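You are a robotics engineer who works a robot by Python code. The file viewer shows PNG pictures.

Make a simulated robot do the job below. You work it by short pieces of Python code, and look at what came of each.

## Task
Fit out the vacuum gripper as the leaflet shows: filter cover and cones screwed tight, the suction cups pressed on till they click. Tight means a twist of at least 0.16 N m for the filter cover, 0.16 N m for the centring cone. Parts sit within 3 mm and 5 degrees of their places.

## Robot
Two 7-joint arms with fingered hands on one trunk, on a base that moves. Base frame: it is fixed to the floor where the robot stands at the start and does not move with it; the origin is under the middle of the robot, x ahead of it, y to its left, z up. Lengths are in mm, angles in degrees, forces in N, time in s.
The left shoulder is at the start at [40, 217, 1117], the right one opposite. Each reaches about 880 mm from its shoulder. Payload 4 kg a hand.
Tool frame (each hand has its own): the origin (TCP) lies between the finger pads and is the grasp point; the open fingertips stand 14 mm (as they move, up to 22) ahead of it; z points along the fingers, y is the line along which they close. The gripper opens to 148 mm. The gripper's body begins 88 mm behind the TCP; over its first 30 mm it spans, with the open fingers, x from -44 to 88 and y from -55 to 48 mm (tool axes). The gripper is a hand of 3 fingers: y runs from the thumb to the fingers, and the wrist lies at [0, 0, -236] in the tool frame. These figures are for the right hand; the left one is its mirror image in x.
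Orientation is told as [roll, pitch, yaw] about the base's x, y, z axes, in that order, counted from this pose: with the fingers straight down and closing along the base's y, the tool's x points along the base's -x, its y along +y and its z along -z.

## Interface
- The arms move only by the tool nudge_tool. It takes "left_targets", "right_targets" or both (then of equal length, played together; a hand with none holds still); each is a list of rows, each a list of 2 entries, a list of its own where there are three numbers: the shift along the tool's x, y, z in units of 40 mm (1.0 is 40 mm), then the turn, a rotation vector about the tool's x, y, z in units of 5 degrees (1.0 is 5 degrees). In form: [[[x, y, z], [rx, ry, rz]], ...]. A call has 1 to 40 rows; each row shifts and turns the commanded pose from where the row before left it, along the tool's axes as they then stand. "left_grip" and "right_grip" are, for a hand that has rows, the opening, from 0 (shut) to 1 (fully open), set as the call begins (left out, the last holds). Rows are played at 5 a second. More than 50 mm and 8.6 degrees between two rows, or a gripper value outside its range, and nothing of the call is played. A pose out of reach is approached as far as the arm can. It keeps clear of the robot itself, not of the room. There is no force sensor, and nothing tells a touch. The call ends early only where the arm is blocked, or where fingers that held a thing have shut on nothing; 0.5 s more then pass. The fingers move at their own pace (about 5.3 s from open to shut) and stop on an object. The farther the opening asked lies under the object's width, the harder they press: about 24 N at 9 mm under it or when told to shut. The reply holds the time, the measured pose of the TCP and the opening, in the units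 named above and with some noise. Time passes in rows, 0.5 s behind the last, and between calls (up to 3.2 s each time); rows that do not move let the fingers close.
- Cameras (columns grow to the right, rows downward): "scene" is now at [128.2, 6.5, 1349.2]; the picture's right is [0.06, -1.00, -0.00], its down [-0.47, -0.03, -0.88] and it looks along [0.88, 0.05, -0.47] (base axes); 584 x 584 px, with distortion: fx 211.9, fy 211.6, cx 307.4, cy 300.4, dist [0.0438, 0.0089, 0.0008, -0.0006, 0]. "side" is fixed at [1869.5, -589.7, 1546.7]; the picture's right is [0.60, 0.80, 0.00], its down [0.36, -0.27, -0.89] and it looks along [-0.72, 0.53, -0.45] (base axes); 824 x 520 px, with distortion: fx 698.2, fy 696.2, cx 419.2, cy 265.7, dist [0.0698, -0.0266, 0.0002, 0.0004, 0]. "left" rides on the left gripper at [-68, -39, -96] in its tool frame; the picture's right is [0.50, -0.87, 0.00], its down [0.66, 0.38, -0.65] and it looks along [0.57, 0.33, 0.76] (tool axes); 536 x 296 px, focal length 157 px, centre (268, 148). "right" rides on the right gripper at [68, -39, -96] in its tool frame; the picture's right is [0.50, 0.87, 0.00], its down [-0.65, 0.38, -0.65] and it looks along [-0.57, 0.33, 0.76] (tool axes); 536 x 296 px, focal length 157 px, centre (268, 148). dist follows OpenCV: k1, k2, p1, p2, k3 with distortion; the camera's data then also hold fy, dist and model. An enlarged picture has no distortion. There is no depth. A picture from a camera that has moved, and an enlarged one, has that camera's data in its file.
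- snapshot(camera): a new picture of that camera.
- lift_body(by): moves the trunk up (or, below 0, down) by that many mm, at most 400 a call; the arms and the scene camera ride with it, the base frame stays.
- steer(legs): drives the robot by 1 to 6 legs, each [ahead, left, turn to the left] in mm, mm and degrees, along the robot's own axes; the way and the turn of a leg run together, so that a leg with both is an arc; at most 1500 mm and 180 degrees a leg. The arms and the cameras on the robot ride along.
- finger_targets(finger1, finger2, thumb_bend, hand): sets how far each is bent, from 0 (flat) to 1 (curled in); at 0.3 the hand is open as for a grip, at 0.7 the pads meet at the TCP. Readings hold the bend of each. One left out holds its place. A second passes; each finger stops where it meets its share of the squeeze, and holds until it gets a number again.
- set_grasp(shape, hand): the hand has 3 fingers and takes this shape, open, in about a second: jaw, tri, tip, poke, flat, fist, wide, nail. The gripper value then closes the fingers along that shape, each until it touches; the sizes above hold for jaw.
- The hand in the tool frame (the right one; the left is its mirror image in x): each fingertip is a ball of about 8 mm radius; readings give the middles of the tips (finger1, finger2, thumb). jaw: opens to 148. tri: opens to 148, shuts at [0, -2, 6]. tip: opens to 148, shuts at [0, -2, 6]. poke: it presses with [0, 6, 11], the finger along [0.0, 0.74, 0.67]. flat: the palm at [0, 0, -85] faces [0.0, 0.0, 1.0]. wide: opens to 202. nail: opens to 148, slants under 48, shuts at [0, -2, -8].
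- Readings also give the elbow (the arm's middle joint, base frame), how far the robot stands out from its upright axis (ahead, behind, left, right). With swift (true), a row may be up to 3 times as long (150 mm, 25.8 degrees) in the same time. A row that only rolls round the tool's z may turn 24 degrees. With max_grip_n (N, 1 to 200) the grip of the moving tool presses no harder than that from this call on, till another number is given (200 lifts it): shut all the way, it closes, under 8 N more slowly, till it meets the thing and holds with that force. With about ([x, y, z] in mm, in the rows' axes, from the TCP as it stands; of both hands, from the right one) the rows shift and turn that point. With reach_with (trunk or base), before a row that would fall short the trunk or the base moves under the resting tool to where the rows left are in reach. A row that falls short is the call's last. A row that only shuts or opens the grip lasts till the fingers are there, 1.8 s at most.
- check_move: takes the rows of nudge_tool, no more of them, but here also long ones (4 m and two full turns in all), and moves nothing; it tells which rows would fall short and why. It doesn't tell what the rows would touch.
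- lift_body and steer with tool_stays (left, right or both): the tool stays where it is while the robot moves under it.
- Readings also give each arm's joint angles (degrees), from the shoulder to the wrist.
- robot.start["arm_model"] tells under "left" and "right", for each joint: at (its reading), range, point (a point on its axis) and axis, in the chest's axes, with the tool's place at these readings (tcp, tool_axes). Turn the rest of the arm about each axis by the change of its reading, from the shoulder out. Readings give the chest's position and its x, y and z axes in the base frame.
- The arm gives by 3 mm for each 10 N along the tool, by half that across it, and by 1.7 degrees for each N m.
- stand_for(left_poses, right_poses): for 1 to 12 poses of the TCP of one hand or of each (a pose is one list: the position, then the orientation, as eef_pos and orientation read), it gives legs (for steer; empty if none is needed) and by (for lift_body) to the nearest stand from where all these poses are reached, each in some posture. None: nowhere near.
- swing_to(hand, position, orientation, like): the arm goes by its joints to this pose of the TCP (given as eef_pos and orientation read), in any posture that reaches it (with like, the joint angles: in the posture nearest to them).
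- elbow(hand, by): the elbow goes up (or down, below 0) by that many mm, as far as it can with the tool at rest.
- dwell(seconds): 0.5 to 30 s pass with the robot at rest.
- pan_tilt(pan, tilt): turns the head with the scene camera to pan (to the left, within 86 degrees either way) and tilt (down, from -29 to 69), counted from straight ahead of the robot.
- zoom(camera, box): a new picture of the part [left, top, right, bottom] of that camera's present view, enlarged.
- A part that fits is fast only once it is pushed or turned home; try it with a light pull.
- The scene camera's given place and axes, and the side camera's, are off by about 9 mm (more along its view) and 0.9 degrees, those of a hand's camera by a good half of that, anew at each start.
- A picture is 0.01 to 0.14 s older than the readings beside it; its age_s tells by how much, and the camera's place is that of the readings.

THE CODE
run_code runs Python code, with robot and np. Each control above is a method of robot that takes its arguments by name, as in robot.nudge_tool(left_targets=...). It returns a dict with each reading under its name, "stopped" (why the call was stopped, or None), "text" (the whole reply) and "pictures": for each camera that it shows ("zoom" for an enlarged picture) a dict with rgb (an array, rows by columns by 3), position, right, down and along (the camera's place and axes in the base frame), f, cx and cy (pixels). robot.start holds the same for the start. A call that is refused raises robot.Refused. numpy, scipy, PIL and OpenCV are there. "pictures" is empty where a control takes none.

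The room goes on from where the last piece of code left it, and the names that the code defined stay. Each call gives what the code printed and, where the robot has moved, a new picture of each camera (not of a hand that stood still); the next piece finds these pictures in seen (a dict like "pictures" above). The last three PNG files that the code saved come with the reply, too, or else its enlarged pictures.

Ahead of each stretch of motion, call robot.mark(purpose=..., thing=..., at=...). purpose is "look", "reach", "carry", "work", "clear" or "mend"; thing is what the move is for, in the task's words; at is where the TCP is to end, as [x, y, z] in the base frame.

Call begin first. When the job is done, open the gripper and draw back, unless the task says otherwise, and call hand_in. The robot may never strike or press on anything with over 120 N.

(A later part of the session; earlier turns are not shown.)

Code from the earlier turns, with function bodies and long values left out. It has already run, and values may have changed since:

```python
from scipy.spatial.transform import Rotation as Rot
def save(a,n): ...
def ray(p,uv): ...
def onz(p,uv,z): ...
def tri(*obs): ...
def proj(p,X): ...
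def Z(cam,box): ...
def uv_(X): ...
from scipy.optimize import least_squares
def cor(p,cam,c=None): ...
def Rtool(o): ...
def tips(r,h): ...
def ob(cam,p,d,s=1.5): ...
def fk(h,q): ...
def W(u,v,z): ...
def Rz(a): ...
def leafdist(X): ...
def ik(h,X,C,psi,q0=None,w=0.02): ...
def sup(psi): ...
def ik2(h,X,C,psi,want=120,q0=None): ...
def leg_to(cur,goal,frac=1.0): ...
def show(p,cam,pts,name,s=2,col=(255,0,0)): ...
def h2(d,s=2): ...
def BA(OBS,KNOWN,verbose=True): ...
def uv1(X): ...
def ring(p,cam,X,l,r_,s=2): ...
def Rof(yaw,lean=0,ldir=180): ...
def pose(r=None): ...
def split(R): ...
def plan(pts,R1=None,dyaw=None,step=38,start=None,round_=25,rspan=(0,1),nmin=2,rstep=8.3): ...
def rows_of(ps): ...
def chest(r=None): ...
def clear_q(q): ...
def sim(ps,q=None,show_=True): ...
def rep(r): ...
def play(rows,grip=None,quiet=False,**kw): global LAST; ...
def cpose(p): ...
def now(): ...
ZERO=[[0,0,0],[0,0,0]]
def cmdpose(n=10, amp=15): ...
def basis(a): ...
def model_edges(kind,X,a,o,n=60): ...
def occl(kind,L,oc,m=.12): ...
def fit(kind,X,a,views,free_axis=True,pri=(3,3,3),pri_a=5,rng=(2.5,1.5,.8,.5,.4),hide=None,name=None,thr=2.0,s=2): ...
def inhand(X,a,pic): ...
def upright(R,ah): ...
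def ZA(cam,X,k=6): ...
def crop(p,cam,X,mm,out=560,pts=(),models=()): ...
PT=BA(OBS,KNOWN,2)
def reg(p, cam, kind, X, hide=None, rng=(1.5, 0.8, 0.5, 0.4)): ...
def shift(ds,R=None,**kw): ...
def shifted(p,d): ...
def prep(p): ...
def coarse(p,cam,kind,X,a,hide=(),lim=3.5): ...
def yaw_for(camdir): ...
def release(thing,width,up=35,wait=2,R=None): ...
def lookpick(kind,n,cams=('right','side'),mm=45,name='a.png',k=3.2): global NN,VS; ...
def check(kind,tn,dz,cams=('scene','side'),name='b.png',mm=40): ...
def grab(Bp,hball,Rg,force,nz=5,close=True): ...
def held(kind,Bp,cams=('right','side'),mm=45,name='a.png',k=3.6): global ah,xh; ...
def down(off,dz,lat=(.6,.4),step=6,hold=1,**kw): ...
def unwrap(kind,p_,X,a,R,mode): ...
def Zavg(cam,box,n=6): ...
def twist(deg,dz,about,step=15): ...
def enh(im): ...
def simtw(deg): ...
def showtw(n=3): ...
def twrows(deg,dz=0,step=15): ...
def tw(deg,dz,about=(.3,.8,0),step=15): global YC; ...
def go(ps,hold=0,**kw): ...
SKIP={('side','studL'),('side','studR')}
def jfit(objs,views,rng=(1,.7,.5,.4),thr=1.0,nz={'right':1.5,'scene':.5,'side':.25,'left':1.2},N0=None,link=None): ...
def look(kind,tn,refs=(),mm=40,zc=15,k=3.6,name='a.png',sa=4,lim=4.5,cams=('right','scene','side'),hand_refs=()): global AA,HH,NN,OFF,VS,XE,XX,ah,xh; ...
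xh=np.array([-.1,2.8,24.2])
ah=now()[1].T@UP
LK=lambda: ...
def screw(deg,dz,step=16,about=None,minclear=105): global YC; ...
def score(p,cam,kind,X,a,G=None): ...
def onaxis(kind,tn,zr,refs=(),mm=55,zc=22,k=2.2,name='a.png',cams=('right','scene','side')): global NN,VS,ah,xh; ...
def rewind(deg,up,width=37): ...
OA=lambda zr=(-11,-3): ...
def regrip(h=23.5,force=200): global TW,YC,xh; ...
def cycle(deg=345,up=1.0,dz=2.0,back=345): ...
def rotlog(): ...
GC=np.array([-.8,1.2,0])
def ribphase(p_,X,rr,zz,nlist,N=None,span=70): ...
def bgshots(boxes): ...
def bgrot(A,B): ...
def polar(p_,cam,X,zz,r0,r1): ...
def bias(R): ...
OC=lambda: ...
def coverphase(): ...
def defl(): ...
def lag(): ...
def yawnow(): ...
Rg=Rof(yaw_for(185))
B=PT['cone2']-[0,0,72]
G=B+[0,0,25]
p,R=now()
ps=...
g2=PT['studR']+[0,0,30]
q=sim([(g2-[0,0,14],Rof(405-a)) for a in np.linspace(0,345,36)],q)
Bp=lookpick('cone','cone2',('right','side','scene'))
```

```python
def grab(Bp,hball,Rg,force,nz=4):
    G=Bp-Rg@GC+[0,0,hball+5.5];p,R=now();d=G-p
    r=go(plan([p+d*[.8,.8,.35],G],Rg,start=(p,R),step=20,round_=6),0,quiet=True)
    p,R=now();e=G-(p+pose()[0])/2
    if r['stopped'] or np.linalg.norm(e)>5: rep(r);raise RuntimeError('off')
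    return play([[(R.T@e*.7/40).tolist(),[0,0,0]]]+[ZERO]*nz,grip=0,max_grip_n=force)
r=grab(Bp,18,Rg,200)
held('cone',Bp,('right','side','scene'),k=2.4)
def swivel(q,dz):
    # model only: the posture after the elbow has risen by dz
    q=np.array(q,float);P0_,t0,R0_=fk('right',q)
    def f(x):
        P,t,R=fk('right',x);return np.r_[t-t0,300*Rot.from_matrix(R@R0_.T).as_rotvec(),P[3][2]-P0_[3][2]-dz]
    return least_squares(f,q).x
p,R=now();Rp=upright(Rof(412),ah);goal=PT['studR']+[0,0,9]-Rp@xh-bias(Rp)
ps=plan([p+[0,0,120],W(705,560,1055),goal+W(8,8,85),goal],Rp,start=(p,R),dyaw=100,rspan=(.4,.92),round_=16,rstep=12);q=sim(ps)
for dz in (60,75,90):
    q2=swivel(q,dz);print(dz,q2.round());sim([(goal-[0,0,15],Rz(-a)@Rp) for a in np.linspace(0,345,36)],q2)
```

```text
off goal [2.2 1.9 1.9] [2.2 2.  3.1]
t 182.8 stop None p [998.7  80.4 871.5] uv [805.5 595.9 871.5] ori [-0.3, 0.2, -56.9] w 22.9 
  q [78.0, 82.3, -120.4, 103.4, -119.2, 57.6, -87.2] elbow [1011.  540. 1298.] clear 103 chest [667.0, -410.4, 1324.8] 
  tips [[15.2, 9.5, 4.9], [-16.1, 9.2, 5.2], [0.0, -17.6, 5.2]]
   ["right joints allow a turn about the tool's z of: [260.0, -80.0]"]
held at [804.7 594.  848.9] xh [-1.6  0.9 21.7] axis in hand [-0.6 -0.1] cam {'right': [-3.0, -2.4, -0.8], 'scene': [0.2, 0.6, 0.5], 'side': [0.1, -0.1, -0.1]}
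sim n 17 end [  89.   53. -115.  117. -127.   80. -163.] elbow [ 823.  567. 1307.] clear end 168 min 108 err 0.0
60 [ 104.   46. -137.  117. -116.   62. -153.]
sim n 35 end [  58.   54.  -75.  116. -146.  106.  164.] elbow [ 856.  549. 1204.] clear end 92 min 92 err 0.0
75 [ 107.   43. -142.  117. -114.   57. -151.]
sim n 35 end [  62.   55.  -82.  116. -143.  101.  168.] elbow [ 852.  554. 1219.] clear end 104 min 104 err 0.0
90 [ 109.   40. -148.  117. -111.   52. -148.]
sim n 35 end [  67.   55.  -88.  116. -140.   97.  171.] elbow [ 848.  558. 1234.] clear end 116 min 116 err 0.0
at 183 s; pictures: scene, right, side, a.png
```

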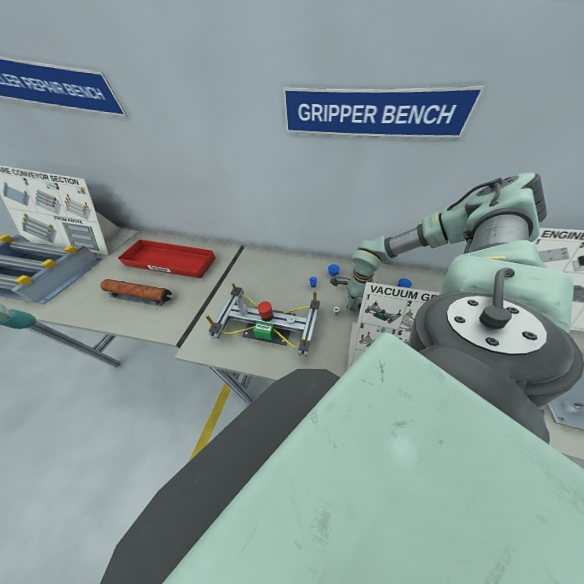

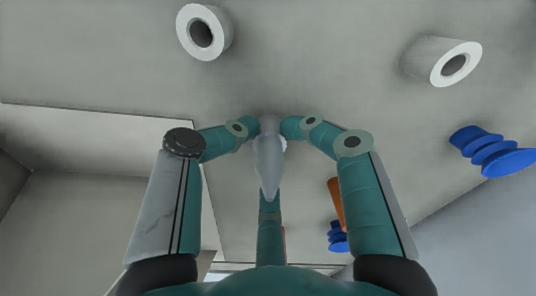

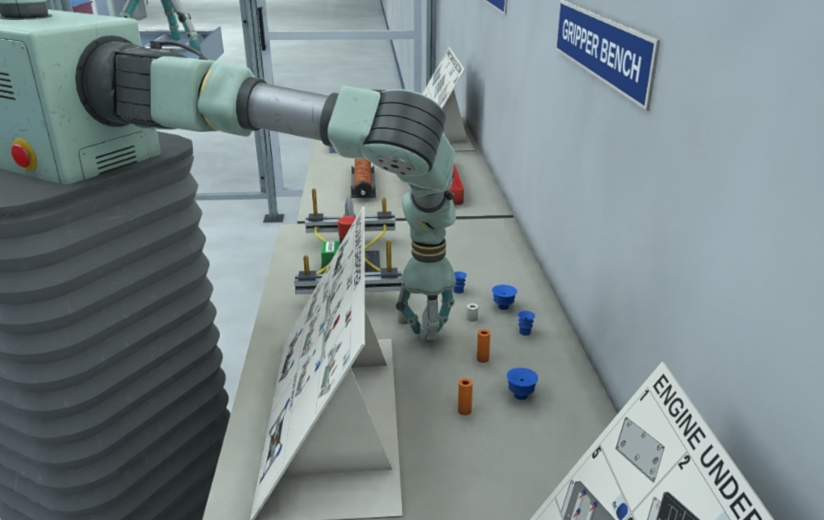

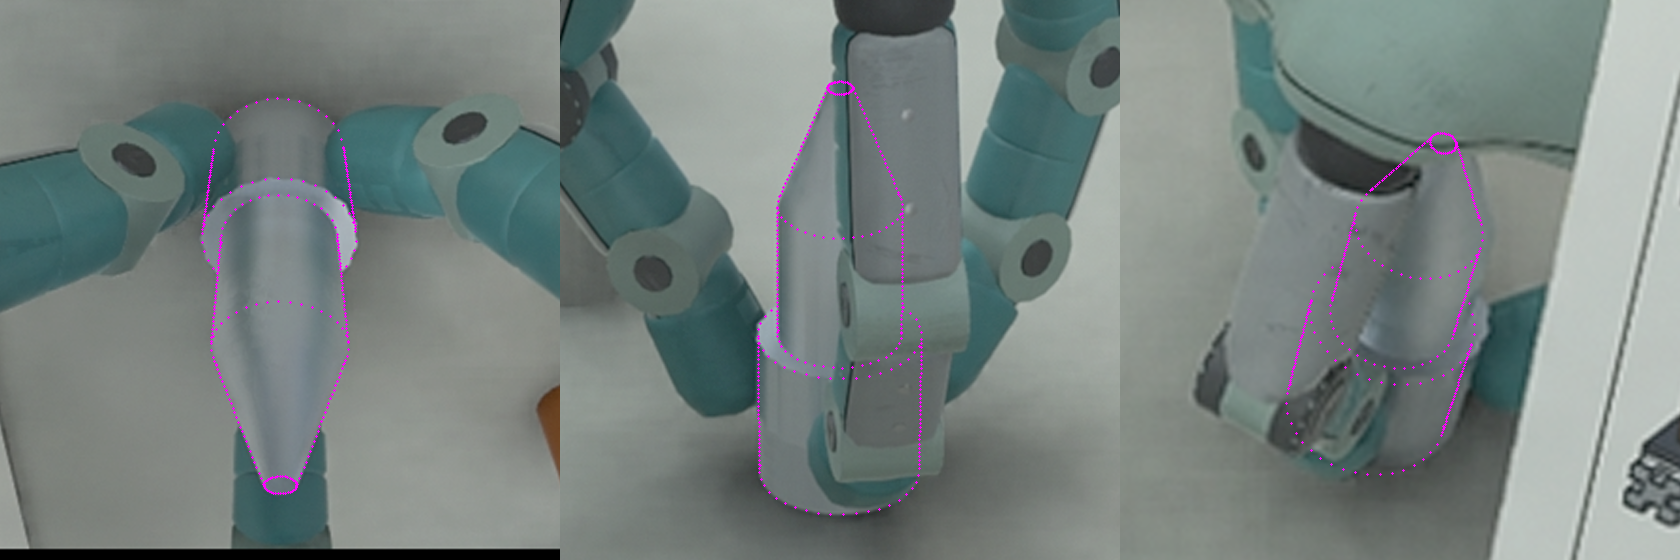

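```python
Rp=upright(Rof(386),ah);goal=PT['studR']+[0,0,8]-Rp@xh-bias(Rp)
ps=plan([p+[0,0,120],W(705,560,1055),goal+W(8,8,85),goal],Rp,start=(p,R),dyaw=83,rspan=(.4,.92),round_=16);q=sim(ps)
robot.mark(purpose='carry',thing='centring cone',at=(goal-[0,0,12]).round().tolist())
r=go(ps,0)
dz=1375-r['right_elbow'][2];print(dz,swivel(r['right_joint angles'],dz).round())
r=robot.elbow(hand='right',by=float(dz));LAST=r;rep(r)
BIAS=bias(now()[1])/.7
SKIP|={('side','cover'),('side','coneL')}
LK=lambda:look('cone','studR',('cover','pinFR','pinBR'),zc=22,mm=55,k=2.2,hand_refs=('cover','pinFR'))
LK()
```

```text
sim n 18 end [  87.   53. -113.  117. -127.   82. -138.] elbow [ 825.  566. 1301.] clear end 165 min 108 err 0.0
t 187.2 stop None p [742.7  69.4 957.4] uv [593.9 451.3 957.4] ori [0.1, -0.5, 25.6] w 23.3 
  q [86.5, 53.7, -111.6, 117.9, -128.3, 82.9, -137.6] elbow [ 826.  565. 1300.] clear 164 chest [666.6, -410.0, 1324.1] 
  tips [[15.2, 9.5, 4.9], [-15.9, 9.9, 5.4], [0.0, -17.6, 5.2]]
   ["right joints allow a turn about the tool's z of: [340.0, -40.0]"]
  off goal [-3.   0.5 -0.1] [-1.3 -1.6  0.1]
74.90000000000009 [ 105.   45. -139.  118. -116.   60. -125.]
t 188.5 stop None p [741.6  71.  957.8] uv [592.2 452.1 957.8] ori [0.1, -0.6, 25.6] w 23.3 
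  q [106.3, 43.9, -141.4, 117.8, -114.9, 58.3, -124.4] elbow [ 778.  553. 1380.] clear 208 chest [664.6, -411.3, 1324.1] 
  tips [[15.2, 9.5, 4.9], [-15.6, 9.9, 4.6], [0.0, -17.6, 5.2]]
part-target [-3.81 -0.26  7.75] coarse [-4.3 -1.1  6.8] tilt [-0.6 -0.2] | refs [[-0.1, 0.2, 0.1], [0.1, 0.1, -0.1], [-0.1, -0.2, -0.1], [0.1, -0.1, 0.1]] | cam {'right': [0.6, -1.5, 0.8], 'scene': [0.6, -0.1, -0.0], 'side': [0.1, -0.0, -0.1]} | moved in hand [-0.1  0.4  0.1] xh [-1.9  1.2 21.6] [-0.1  0.5]
at 189 s; pictures: scene, right, side, a.png
```

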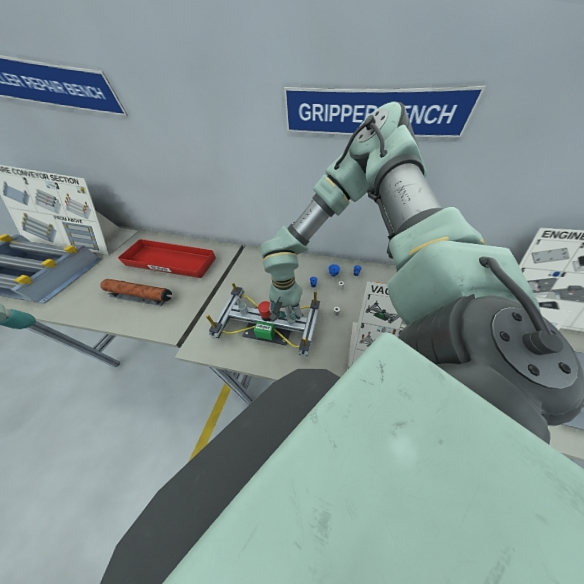

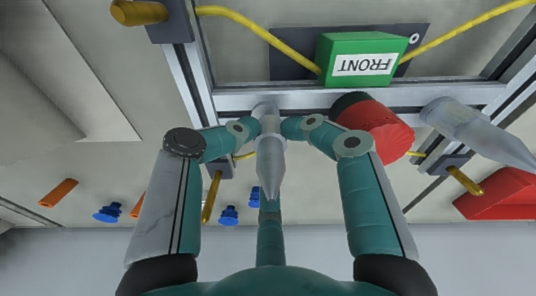

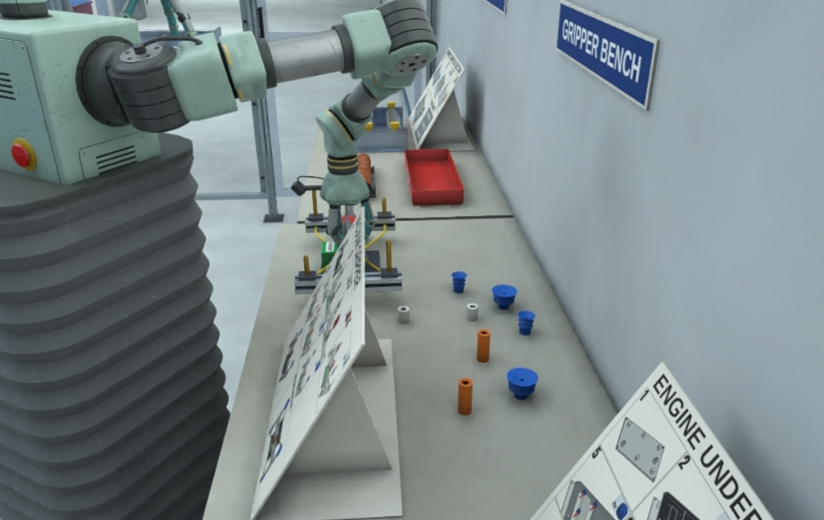

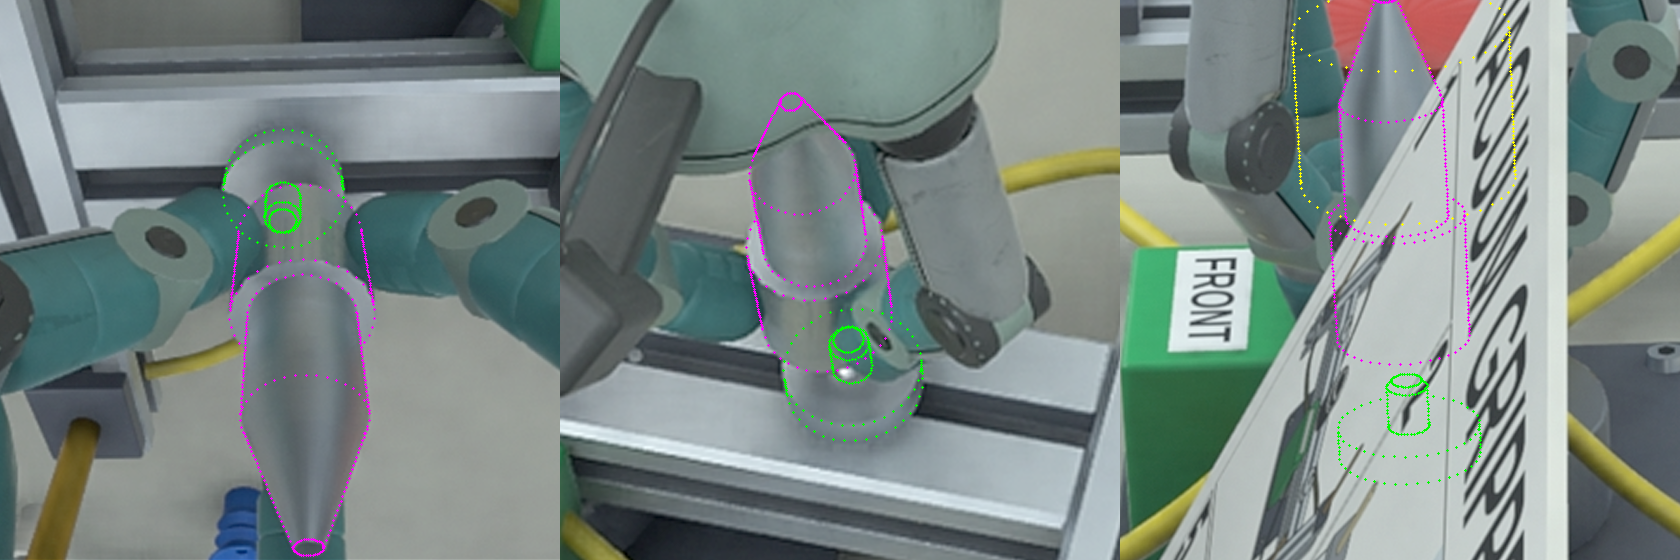

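```python
pc,_=cmdpose();print('cmd - true',uv1(pc-now()[0]-NN['right']))
r=down(OFF*[.8,1,1],6,step=4,hold=0);LK()
pc,_=cmdpose();print('cmd - true',uv1(pc-now()[0]-NN['right']))
```

```text
cmd - true [ 2.8  3.  -0.9]
t 190.1 stop None p [746.4  70.2 951. ] uv [596.7 453.9 951. ] ori [0.1, -0.5, 25.6] w 23.3 
  q [102.5, 46.7, -136.8, 117.8, -118.4, 62.4, -126.3] elbow [ 790.  560. 1363.] clear 195 chest [665.1, -411.1, 1324.4] 
  tips [[15.2, 9.5, 4.9], [-15.6, 9.9, 4.6], [0.0, -17.6, 5.2]]
   ["right joints allow a turn about the tool's z of: [340.0, -50.0]"]
part-target [0.86 0.34 1.23] coarse [ 1.3 -0.4  0.8] tilt [-0.7  0.2] | refs [[-0.1, 0.1, 0.1], [-0.0, -0.1, -0.1], [0.0, -0.1, -0.0], [0.1, 0.0, 0.1]] | cam {'right': [0.0, -3.1, 1.7], 'scene': [0.4, 0.1, -0.2], 'side': [0.1, 0.1, -0.1]} | moved in hand [ 0.  -0.2  0.1] xh [-1.8  1.1 21.6] [-0.4  0.7]
cmd - true [ 1.2  2.5 -0.3]
at 190 s; pictures: scene, right, side, a.png
```

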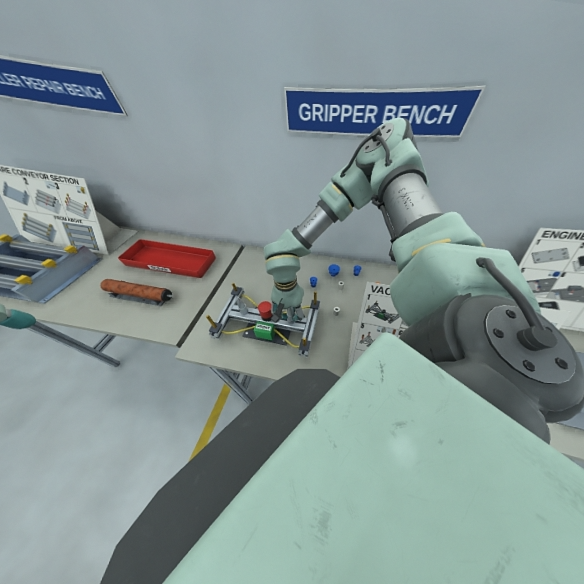

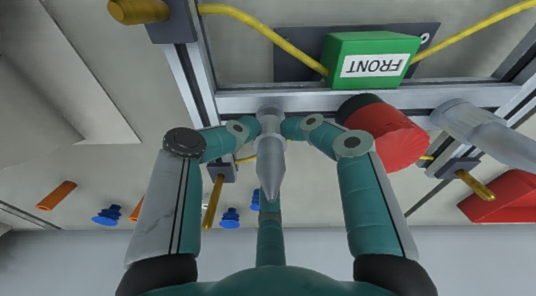

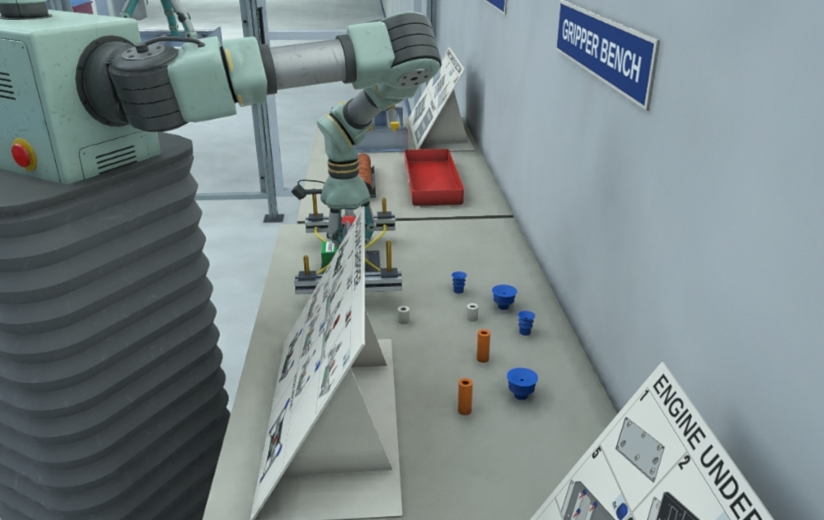

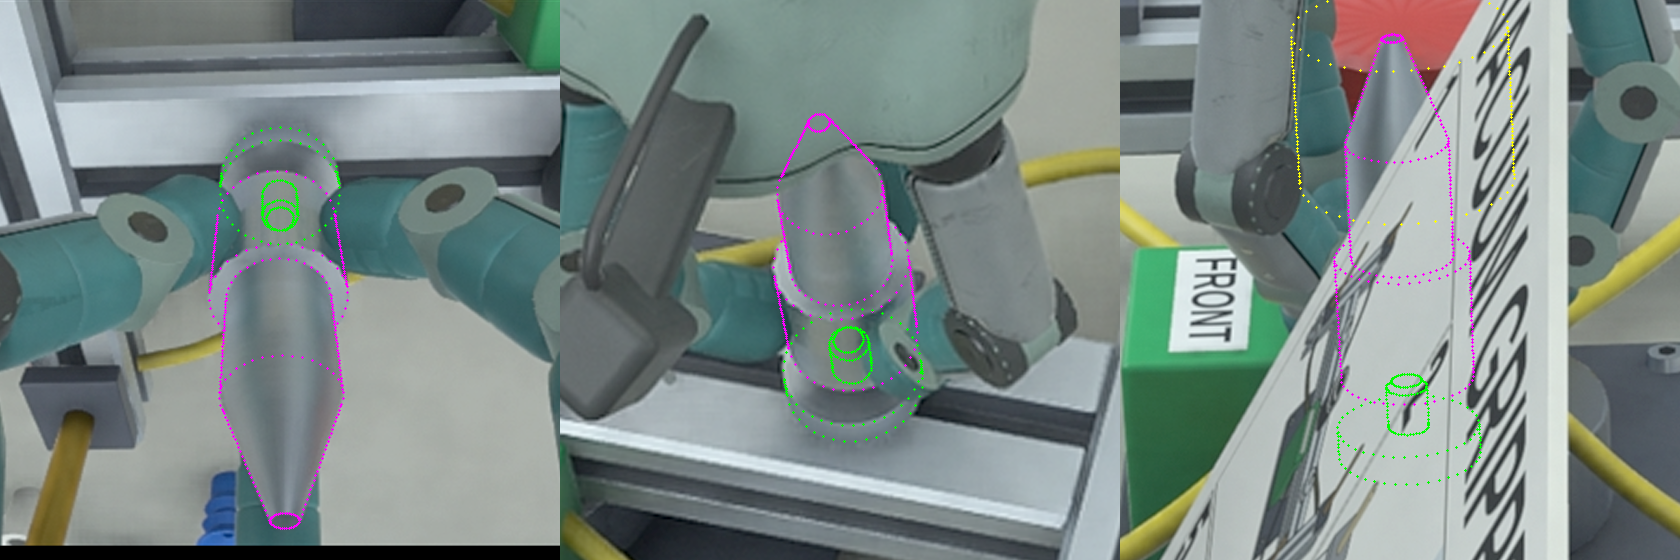

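```python
r=shift([(-.75,-.3,-.2),(0,0,-.9),(0,0,-1.5),(0,0,-2),(0,0,-1.8),(0,0,-1.2)]);LK()
p,R=now()
for dg in (250,270,292): sim([(p,Rz(-a)@R) for a in np.linspace(0,dg,30)])
```

```text
t 191.9 stop None p [746.1  68.6 946.1] uv [597.3 452.4 946.1] ori [0.2, -0.5, 25.4] w 23.5 
  q [94.5, 50.5, -126.0, 117.2, -123.8, 70.9, -130.7] elbow [ 810.  566. 1327.] clear 177 chest [665.2, -411.6, 1326.6] 
  tips [[15.2, 9.5, 4.9], [-15.3, 9.4, 4.6], [0.0, -17.6, 5.2]]
   ["right joints allow a turn about the tool's z of: [340.0, -50.0]"]
part-target [-0.12 -0.13 -3.59] coarse [-0.9 -0.3 -4.1] tilt [-0.2 -0.2] | refs [[-0.1, 0.1, 0.1], [0.0, 0.0, -0.0], [-0.1, -0.1, -0.1], [0.1, -0.0, 0.1]] | cam {'right': [0.4, -2.9, 1.0], 'scene': [0.4, 0.1, -0.1], 'side': [0.1, 0.0, -0.1]} | moved in hand [-0.1  0.2  0.4] xh [-1.9  1.3 21.1] [-0.3  0.2]
sim n 29 end [  61.   55.  -80.  116. -142.  101.   98.] elbow [ 857.  552. 1219.] clear end 104 min 104 err 0.0
sim n 29 end [  58.   55.  -76.  116. -145.  104.  116.] elbow [ 859.  549. 1210.] clear end 96 min 96 err 0.0
sim n 29 end [  55.   54.  -72.  116. -147.  107.  136.] elbow [ 861.  545. 1199.] clear end 88 min 88 err 0.0
at 192 s; pictures: scene, right, side, a.png
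```

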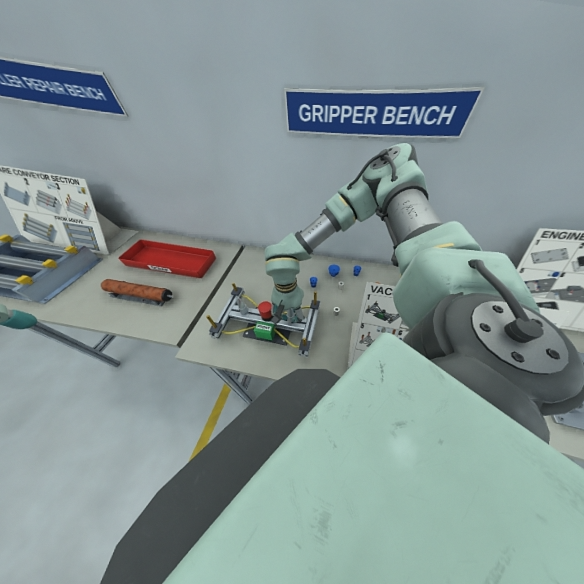

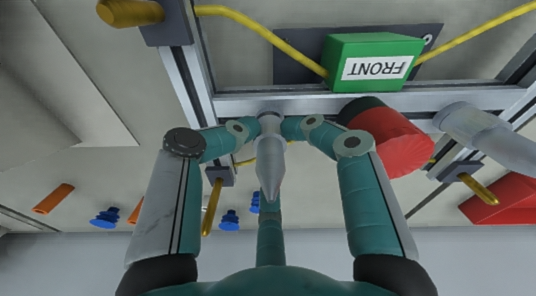

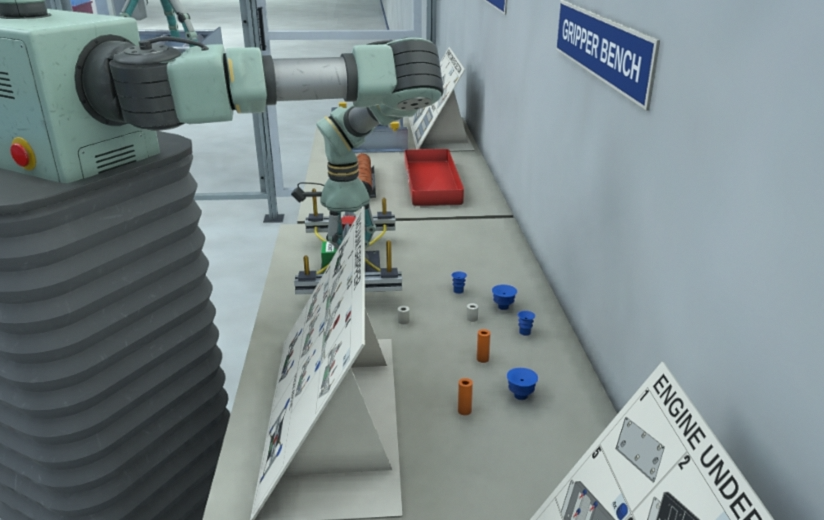

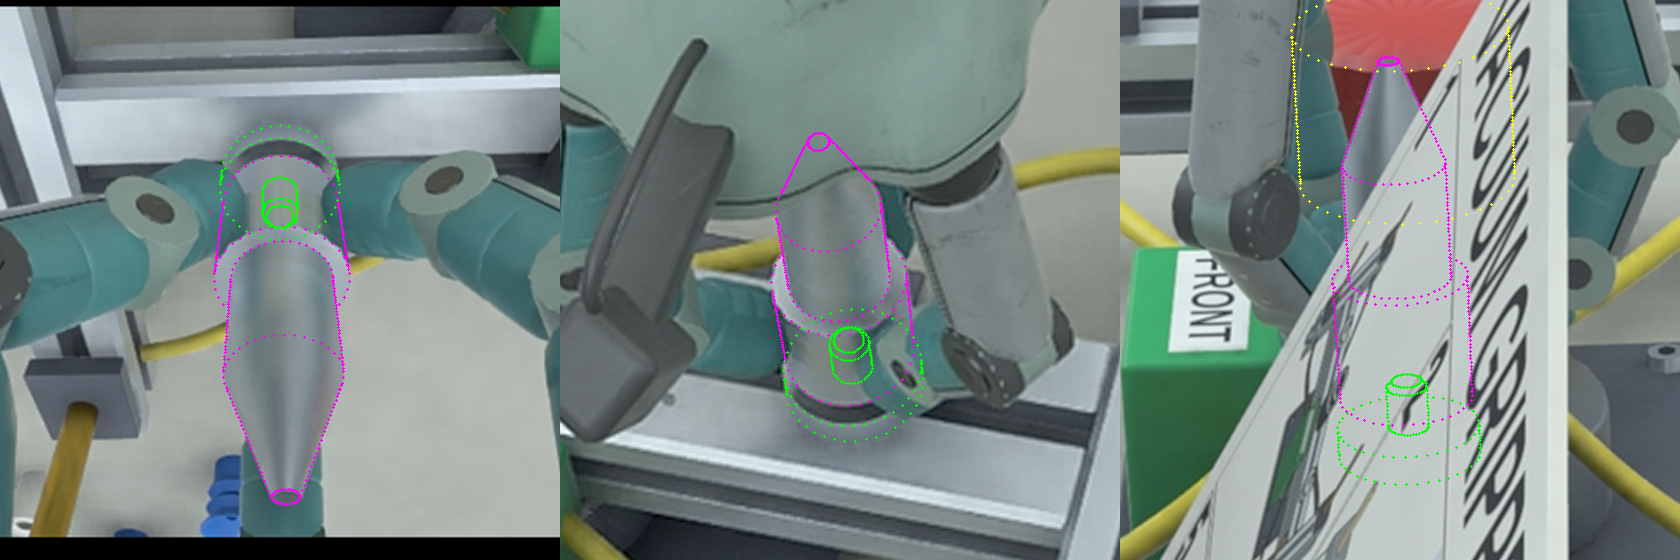

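```python
TB=[228,108,318,158];TW=[Zavg('right',TB)];YC=yawnow();TOT=0
robot.mark(purpose='work',thing='centring cone',at=(now()[0]-[0,0,5]).round().tolist())
ab=xh-GC
r=screw(150,.4,step=18,about=ab);TOT+=150
r=screw(92,.3,step=18,about=ab,minclear=104);TOT+=92
def OA(zr=(-10,-3)):
    global BIAS
    BIAS=bias(now()[1])/.7;return onaxis('cone','studR',zr,('cover','pinFR','pinBR'))
X=OA();showtw();K=Z('side',[300,130,460,230]);show(K,'side',[],'c.png',1)
```

```text
sim n 16 end [  75.   55.  -99.  115. -133.   89.    6.] elbow [ 841.  561. 1263.] clear end 136 min 136 err 0.0
t 194.4 stop None p [746.3  69.8 944.4] uv [596.8 453.5 944.4] ori [0.1, -0.5, -124.2] w 23.5 
  q [75.9, 55.8, -99.6, 116.5, -132.9, 88.7, 6.4] elbow [ 847.  562. 1267.] clear 137 chest [665.5, -411.1, 1325.5] 
  tips [[14.2, 9.6, 4.9], [-15.7, 9.1, 5.3], [0.0, -17.6, 5.2]]
   ["right joints allow a turn about the tool's z of: [190.0, -190.0]"]
  yaw lag 0.39
sim n 10 end [  63.   56.  -82.  116. -141.   99.   91.] elbow [ 856.  554. 1224.] clear end 107 min 107 err 0.0
t 196.2 stop None p [747.2  69.6 944.7] uv [597.7 453.8 944.7] ori [0.4, 0.0, 143.8] w 23.5 
  q [62.0, 56.0, -81.1, 116.8, -141.4, 100.9, 90.4] elbow [ 861.  553. 1223.] clear 107 chest [665.7, -411.4, 1325.5] 
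  tips [[14.4, 8.9, 4.4], [-16.2, 10.0, 5.9], [0.0, -17.6, 5.2]]
   ["right joints allow a turn about the tool's z of: [100.0, -290.0]"]
  yaw lag 0.3
on axis: scan z -4.1 fit [ 0.1 -0.2 -4.1] tilt [ 0.  -0.2] xh [-1.8  1.  21. ] {'right': [1.8, -0.7, 1.4], 'scene': [0.3, 0.3, -0.2], 'side': [0.0, -0.0, -0.0]}
at 196 s; pictures: scene, right, side, a.png, b.png, c.png
```

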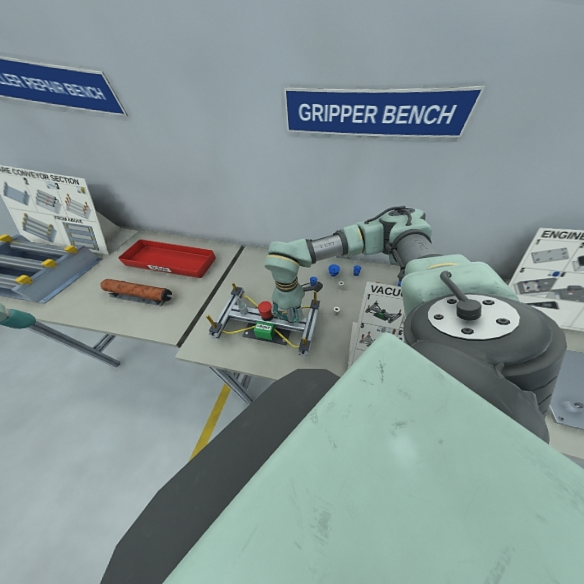

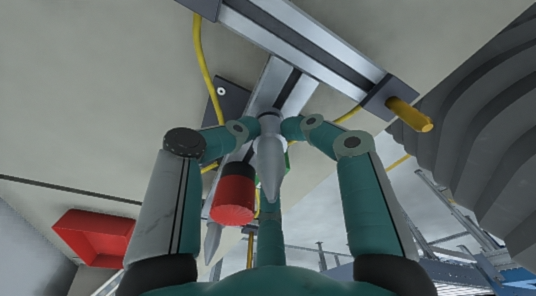

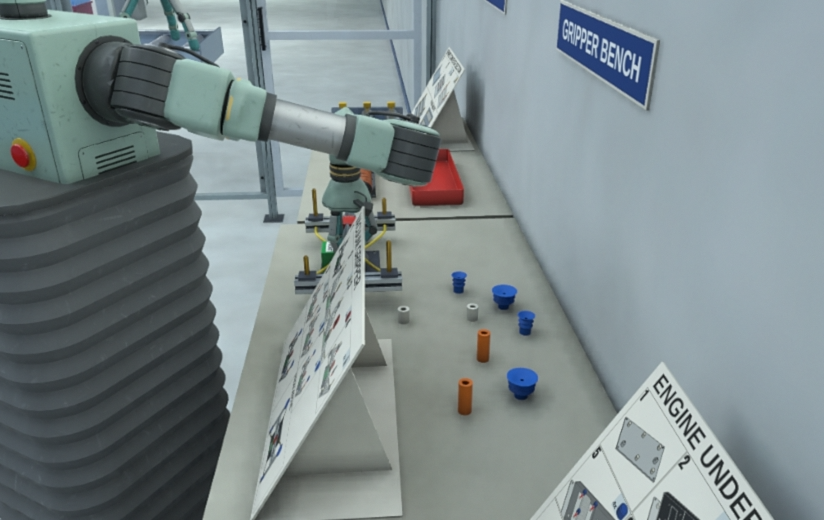

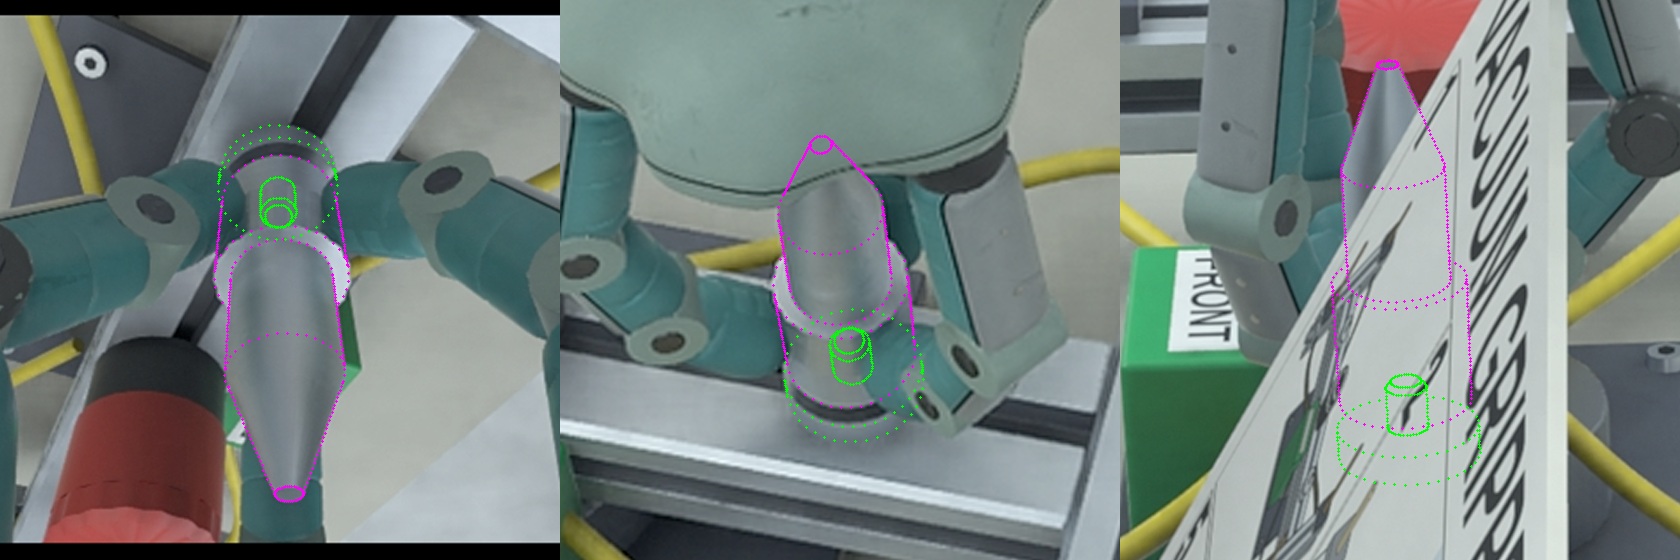

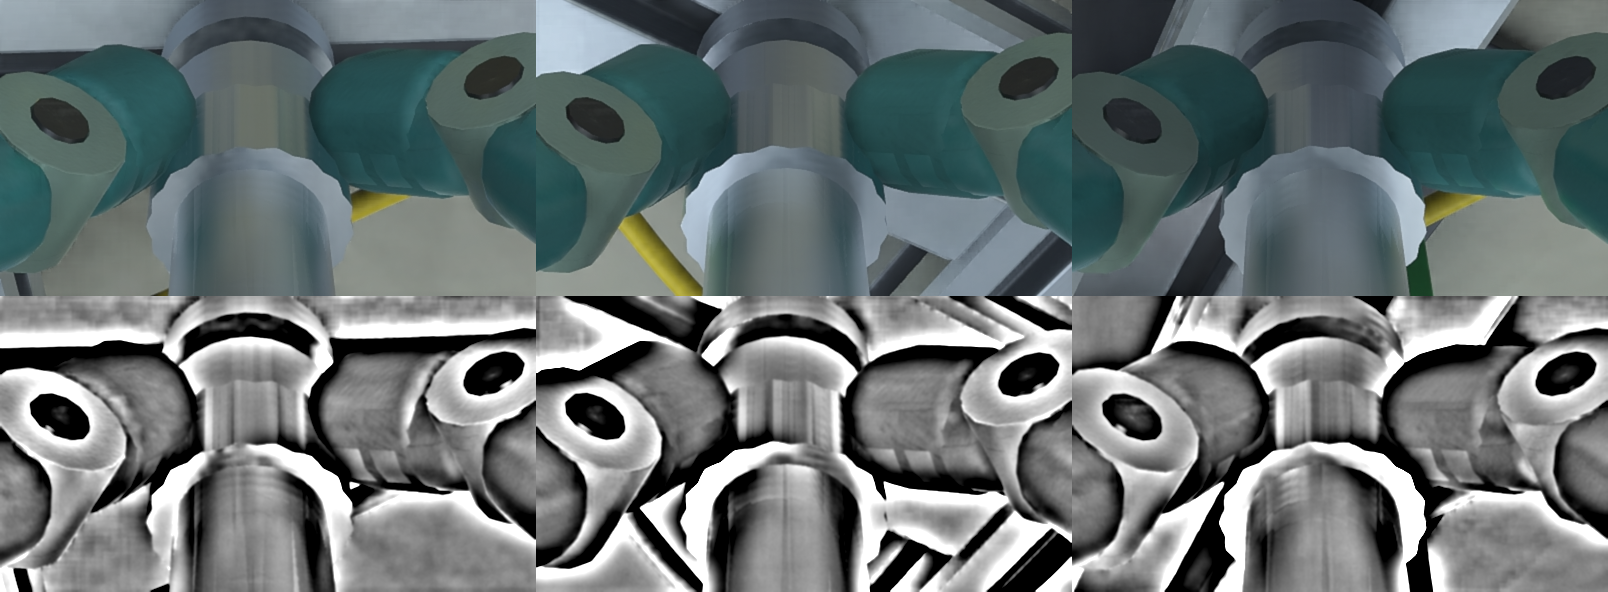

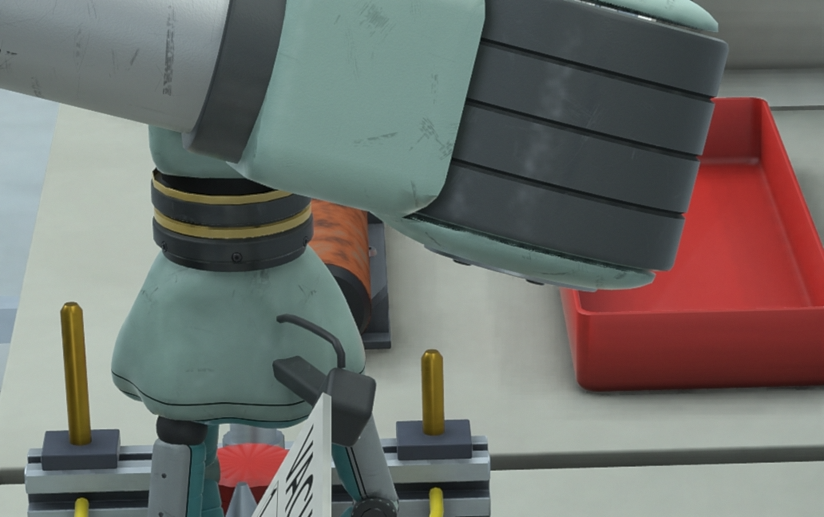

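```python
def maxstroke(want,minclear=89):
    p,R=now();q=np.array(LAST['right_joint angles']);a=0
    while a<want:
        b=min(want,a+10);q=sim([(p,Rz(-a)@R),(p,Rz(-b)@R)],q,False)
        if clear_q(q)[0]<minclear or q[6]>168: break
        a=b
    return a
def cycle(want,up,dz=1.4):
    global TOT
    back=412-split(now()[1])[1]%360
    rewind(back,up);X=OA();assert np.linalg.norm(xh[:2]-GC[:2])<4 and abs(xh[2]-23.5)<4
    regrip();dg=maxstroke(want);screw(dg,dz,step=22,about=(0,0,0),minclear=87);TOT+=dg;X=OA();print('TOT',TOT,'defl',defl());showtw()
cycle(310,5.0)
if defl()<1.5 and not LAST['stopped']: cycle(310,0.5)
```

```text
sim n 13 end [  97.   49. -129.  116. -121.   68. -157.] elbow [ 803.  562. 1338.] clear end 183 min 112 err 0.0
t 199.7 stop None p [745.7  68.4 948.2] uv [597.  452.  948.2] ori [0.1, 0.0, 52.3] w 37.5 
  q [97.9, 49.7, -130.3, 117.6, -121.2, 67.3, -156.0] elbow [ 806.  561. 1344.] clear 183 chest [665.9, -410.6, 1325.8] 
  tips [[21.9, 13.0, 5.7], [-22.8, 13.6, 6.1], [-0.1, -26.8, 6.3]]
   ["right joints allow a turn about the tool's z of: [360.0, -20.0]"]
on axis: scan z -3.4 fit [ 0.  -0.  -4.2] tilt [-0.3  0.3] xh [-1.8  2.1 24.7] {'right': [1.7, -3.2, 0.2], 'scene': [0.4, 0.1, -0.2], 'side': [0.1, 0.1, -0.1]}
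t 200.9 stop None p [746.5  68.  946.4] uv [597.9 452.1 946.4] ori [0.0, 0.0, 52.0] w 21.7 
  q [97.6, 49.5, -130.2, 117.4, -121.2, 67.2, -155.8] elbow [ 805.  564. 1338.] clear 181 chest [665.8, -410.2, 1324.1] 
  tips [[15.7, 9.4, 5.8], [-16.3, 10.3, 5.9], [0.0, -17.6, 6.6]]
   ["right joints allow a turn about the tool's z of: [360.0, -20.0]"]
sim n 32 end [  56.   54.  -73.  116. -146.  107.  128.] elbow [ 859.  548. 1201.] clear end 91 min 91 err 0.0
t 204.8 stop None p [745.3  68.3 945.6] uv [596.7 451.7 945.6] ori [0.0, -0.1, 102.0] w 21.8 
  q [56.4, 55.2, -73.7, 117.6, -146.2, 106.6, 129.0] elbow [ 861.  548. 1203.] clear 92 chest [665.9, -409.6, 1324.4] 
  tips [[14.7, 10.4, 4.4], [-16.6, 9.1, 5.9], [0.4, -17.6, 4.7]]
   ["right joints allow a turn about the tool's z of: [60.0, -330.0]"]
  yaw lag -0.07
on axis: scan z -5.1 fit [ 0.2 -0.  -5.3] tilt [-0.2 -0.3] xh [-2.1  1.1 22.3] {'right': [2.3, -1.5, 0.9], 'scene': [0.3, 0.2, -0.2], 'side': [0.0, 0.0, -0.1]}
TOT 552 defl -1.0
sim n 15 end [  98.   48. -131.  116. -120.   66. -156.] elbow [ 798.  563. 1339.] clear end 184 min 95 err 0.0
t 209.5 stop None p [745.1  68.3 945.6] uv [596.6 451.6 945.6] ori [-0.2, 0.1, 52.3] w 36.5 
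  q [97.7, 49.2, -130.5, 117.1, -120.8, 67.0, -156.1] elbow [ 804.  559. 1341.] clear 183 chest [665.9, -410.7, 1325.4] 
  tips [[22.3, 13.0, 4.6], [-22.5, 12.6, 6.5], [0.3, -25.2, 6.0]]
   ["right joints allow a turn about the tool's z of: [360.0, -20.0]"]
on axis: scan z -4.4 fit [-0.1  0.1 -5.5] tilt [-0.4  0.7] xh [-1.6  1.4 24. ] {'right': [0.4, -2.0, 1.3], 'scene': [0.3, 0.3, -0.4], 'side': [0.1, 0.1, -0.1]}
t 211.1 stop None p [745.4  69.4 944.7] uv [596.2 452.7 944.7] ori [-0.3, 0.0, 52.1] w 21.5 
  q [97.6, 49.1, -130.5, 117.0, -120.8, 67.0, -156.0] elbow [ 804.  559. 1341.] clear 182 chest [666.1, -411.0, 1325.4] 
  tips [[15.1, 9.5, 5.3], [-16.8, 10.4, 4.6], [-0.5, -18.0, 6.2]]
   ["right joints allow a turn about the tool's z of: [360.0, -20.0]"]
sim n 32 end [  57.   54.  -74.  116. -146.  107.  128.] elbow [ 857.  548. 1203.] clear end 92 min 92 err 0.0
t 214.9 stop None p [746.8  68.6 945.6] uv [597.8 452.8 945.6] ori [-0.3, -0.4, 101.8] w 22.0 
  q [55.6, 54.7, -72.9, 117.3, -147.5, 107.7, 128.4] elbow [ 862.  543. 1202.] clear 89 chest [666.3, -411.0, 1325.1] 
  tips [[15.1, 9.5, 5.3], [-16.2, 9.2, 4.4], [-0.5, -18.0, 6.2]]
   ["right joints allow a turn about the tool's z of: [60.0, -330.0]"]
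  yaw lag -0.21
on axis: scan z -5.5 fit [ 0.2 -0.  -6.4] tilt [-0.2 -0.3] xh [-1.6  1.2 22.5] {'right': [2.0, -1.3, 0.6], 'scene': [0.4, 0.2, -0.2], 'side': [0.0, 0.1, -0.1]}
TOT 862 defl -0.4
at 215 s; pictures: scene, right, side, a.png, b.png
```

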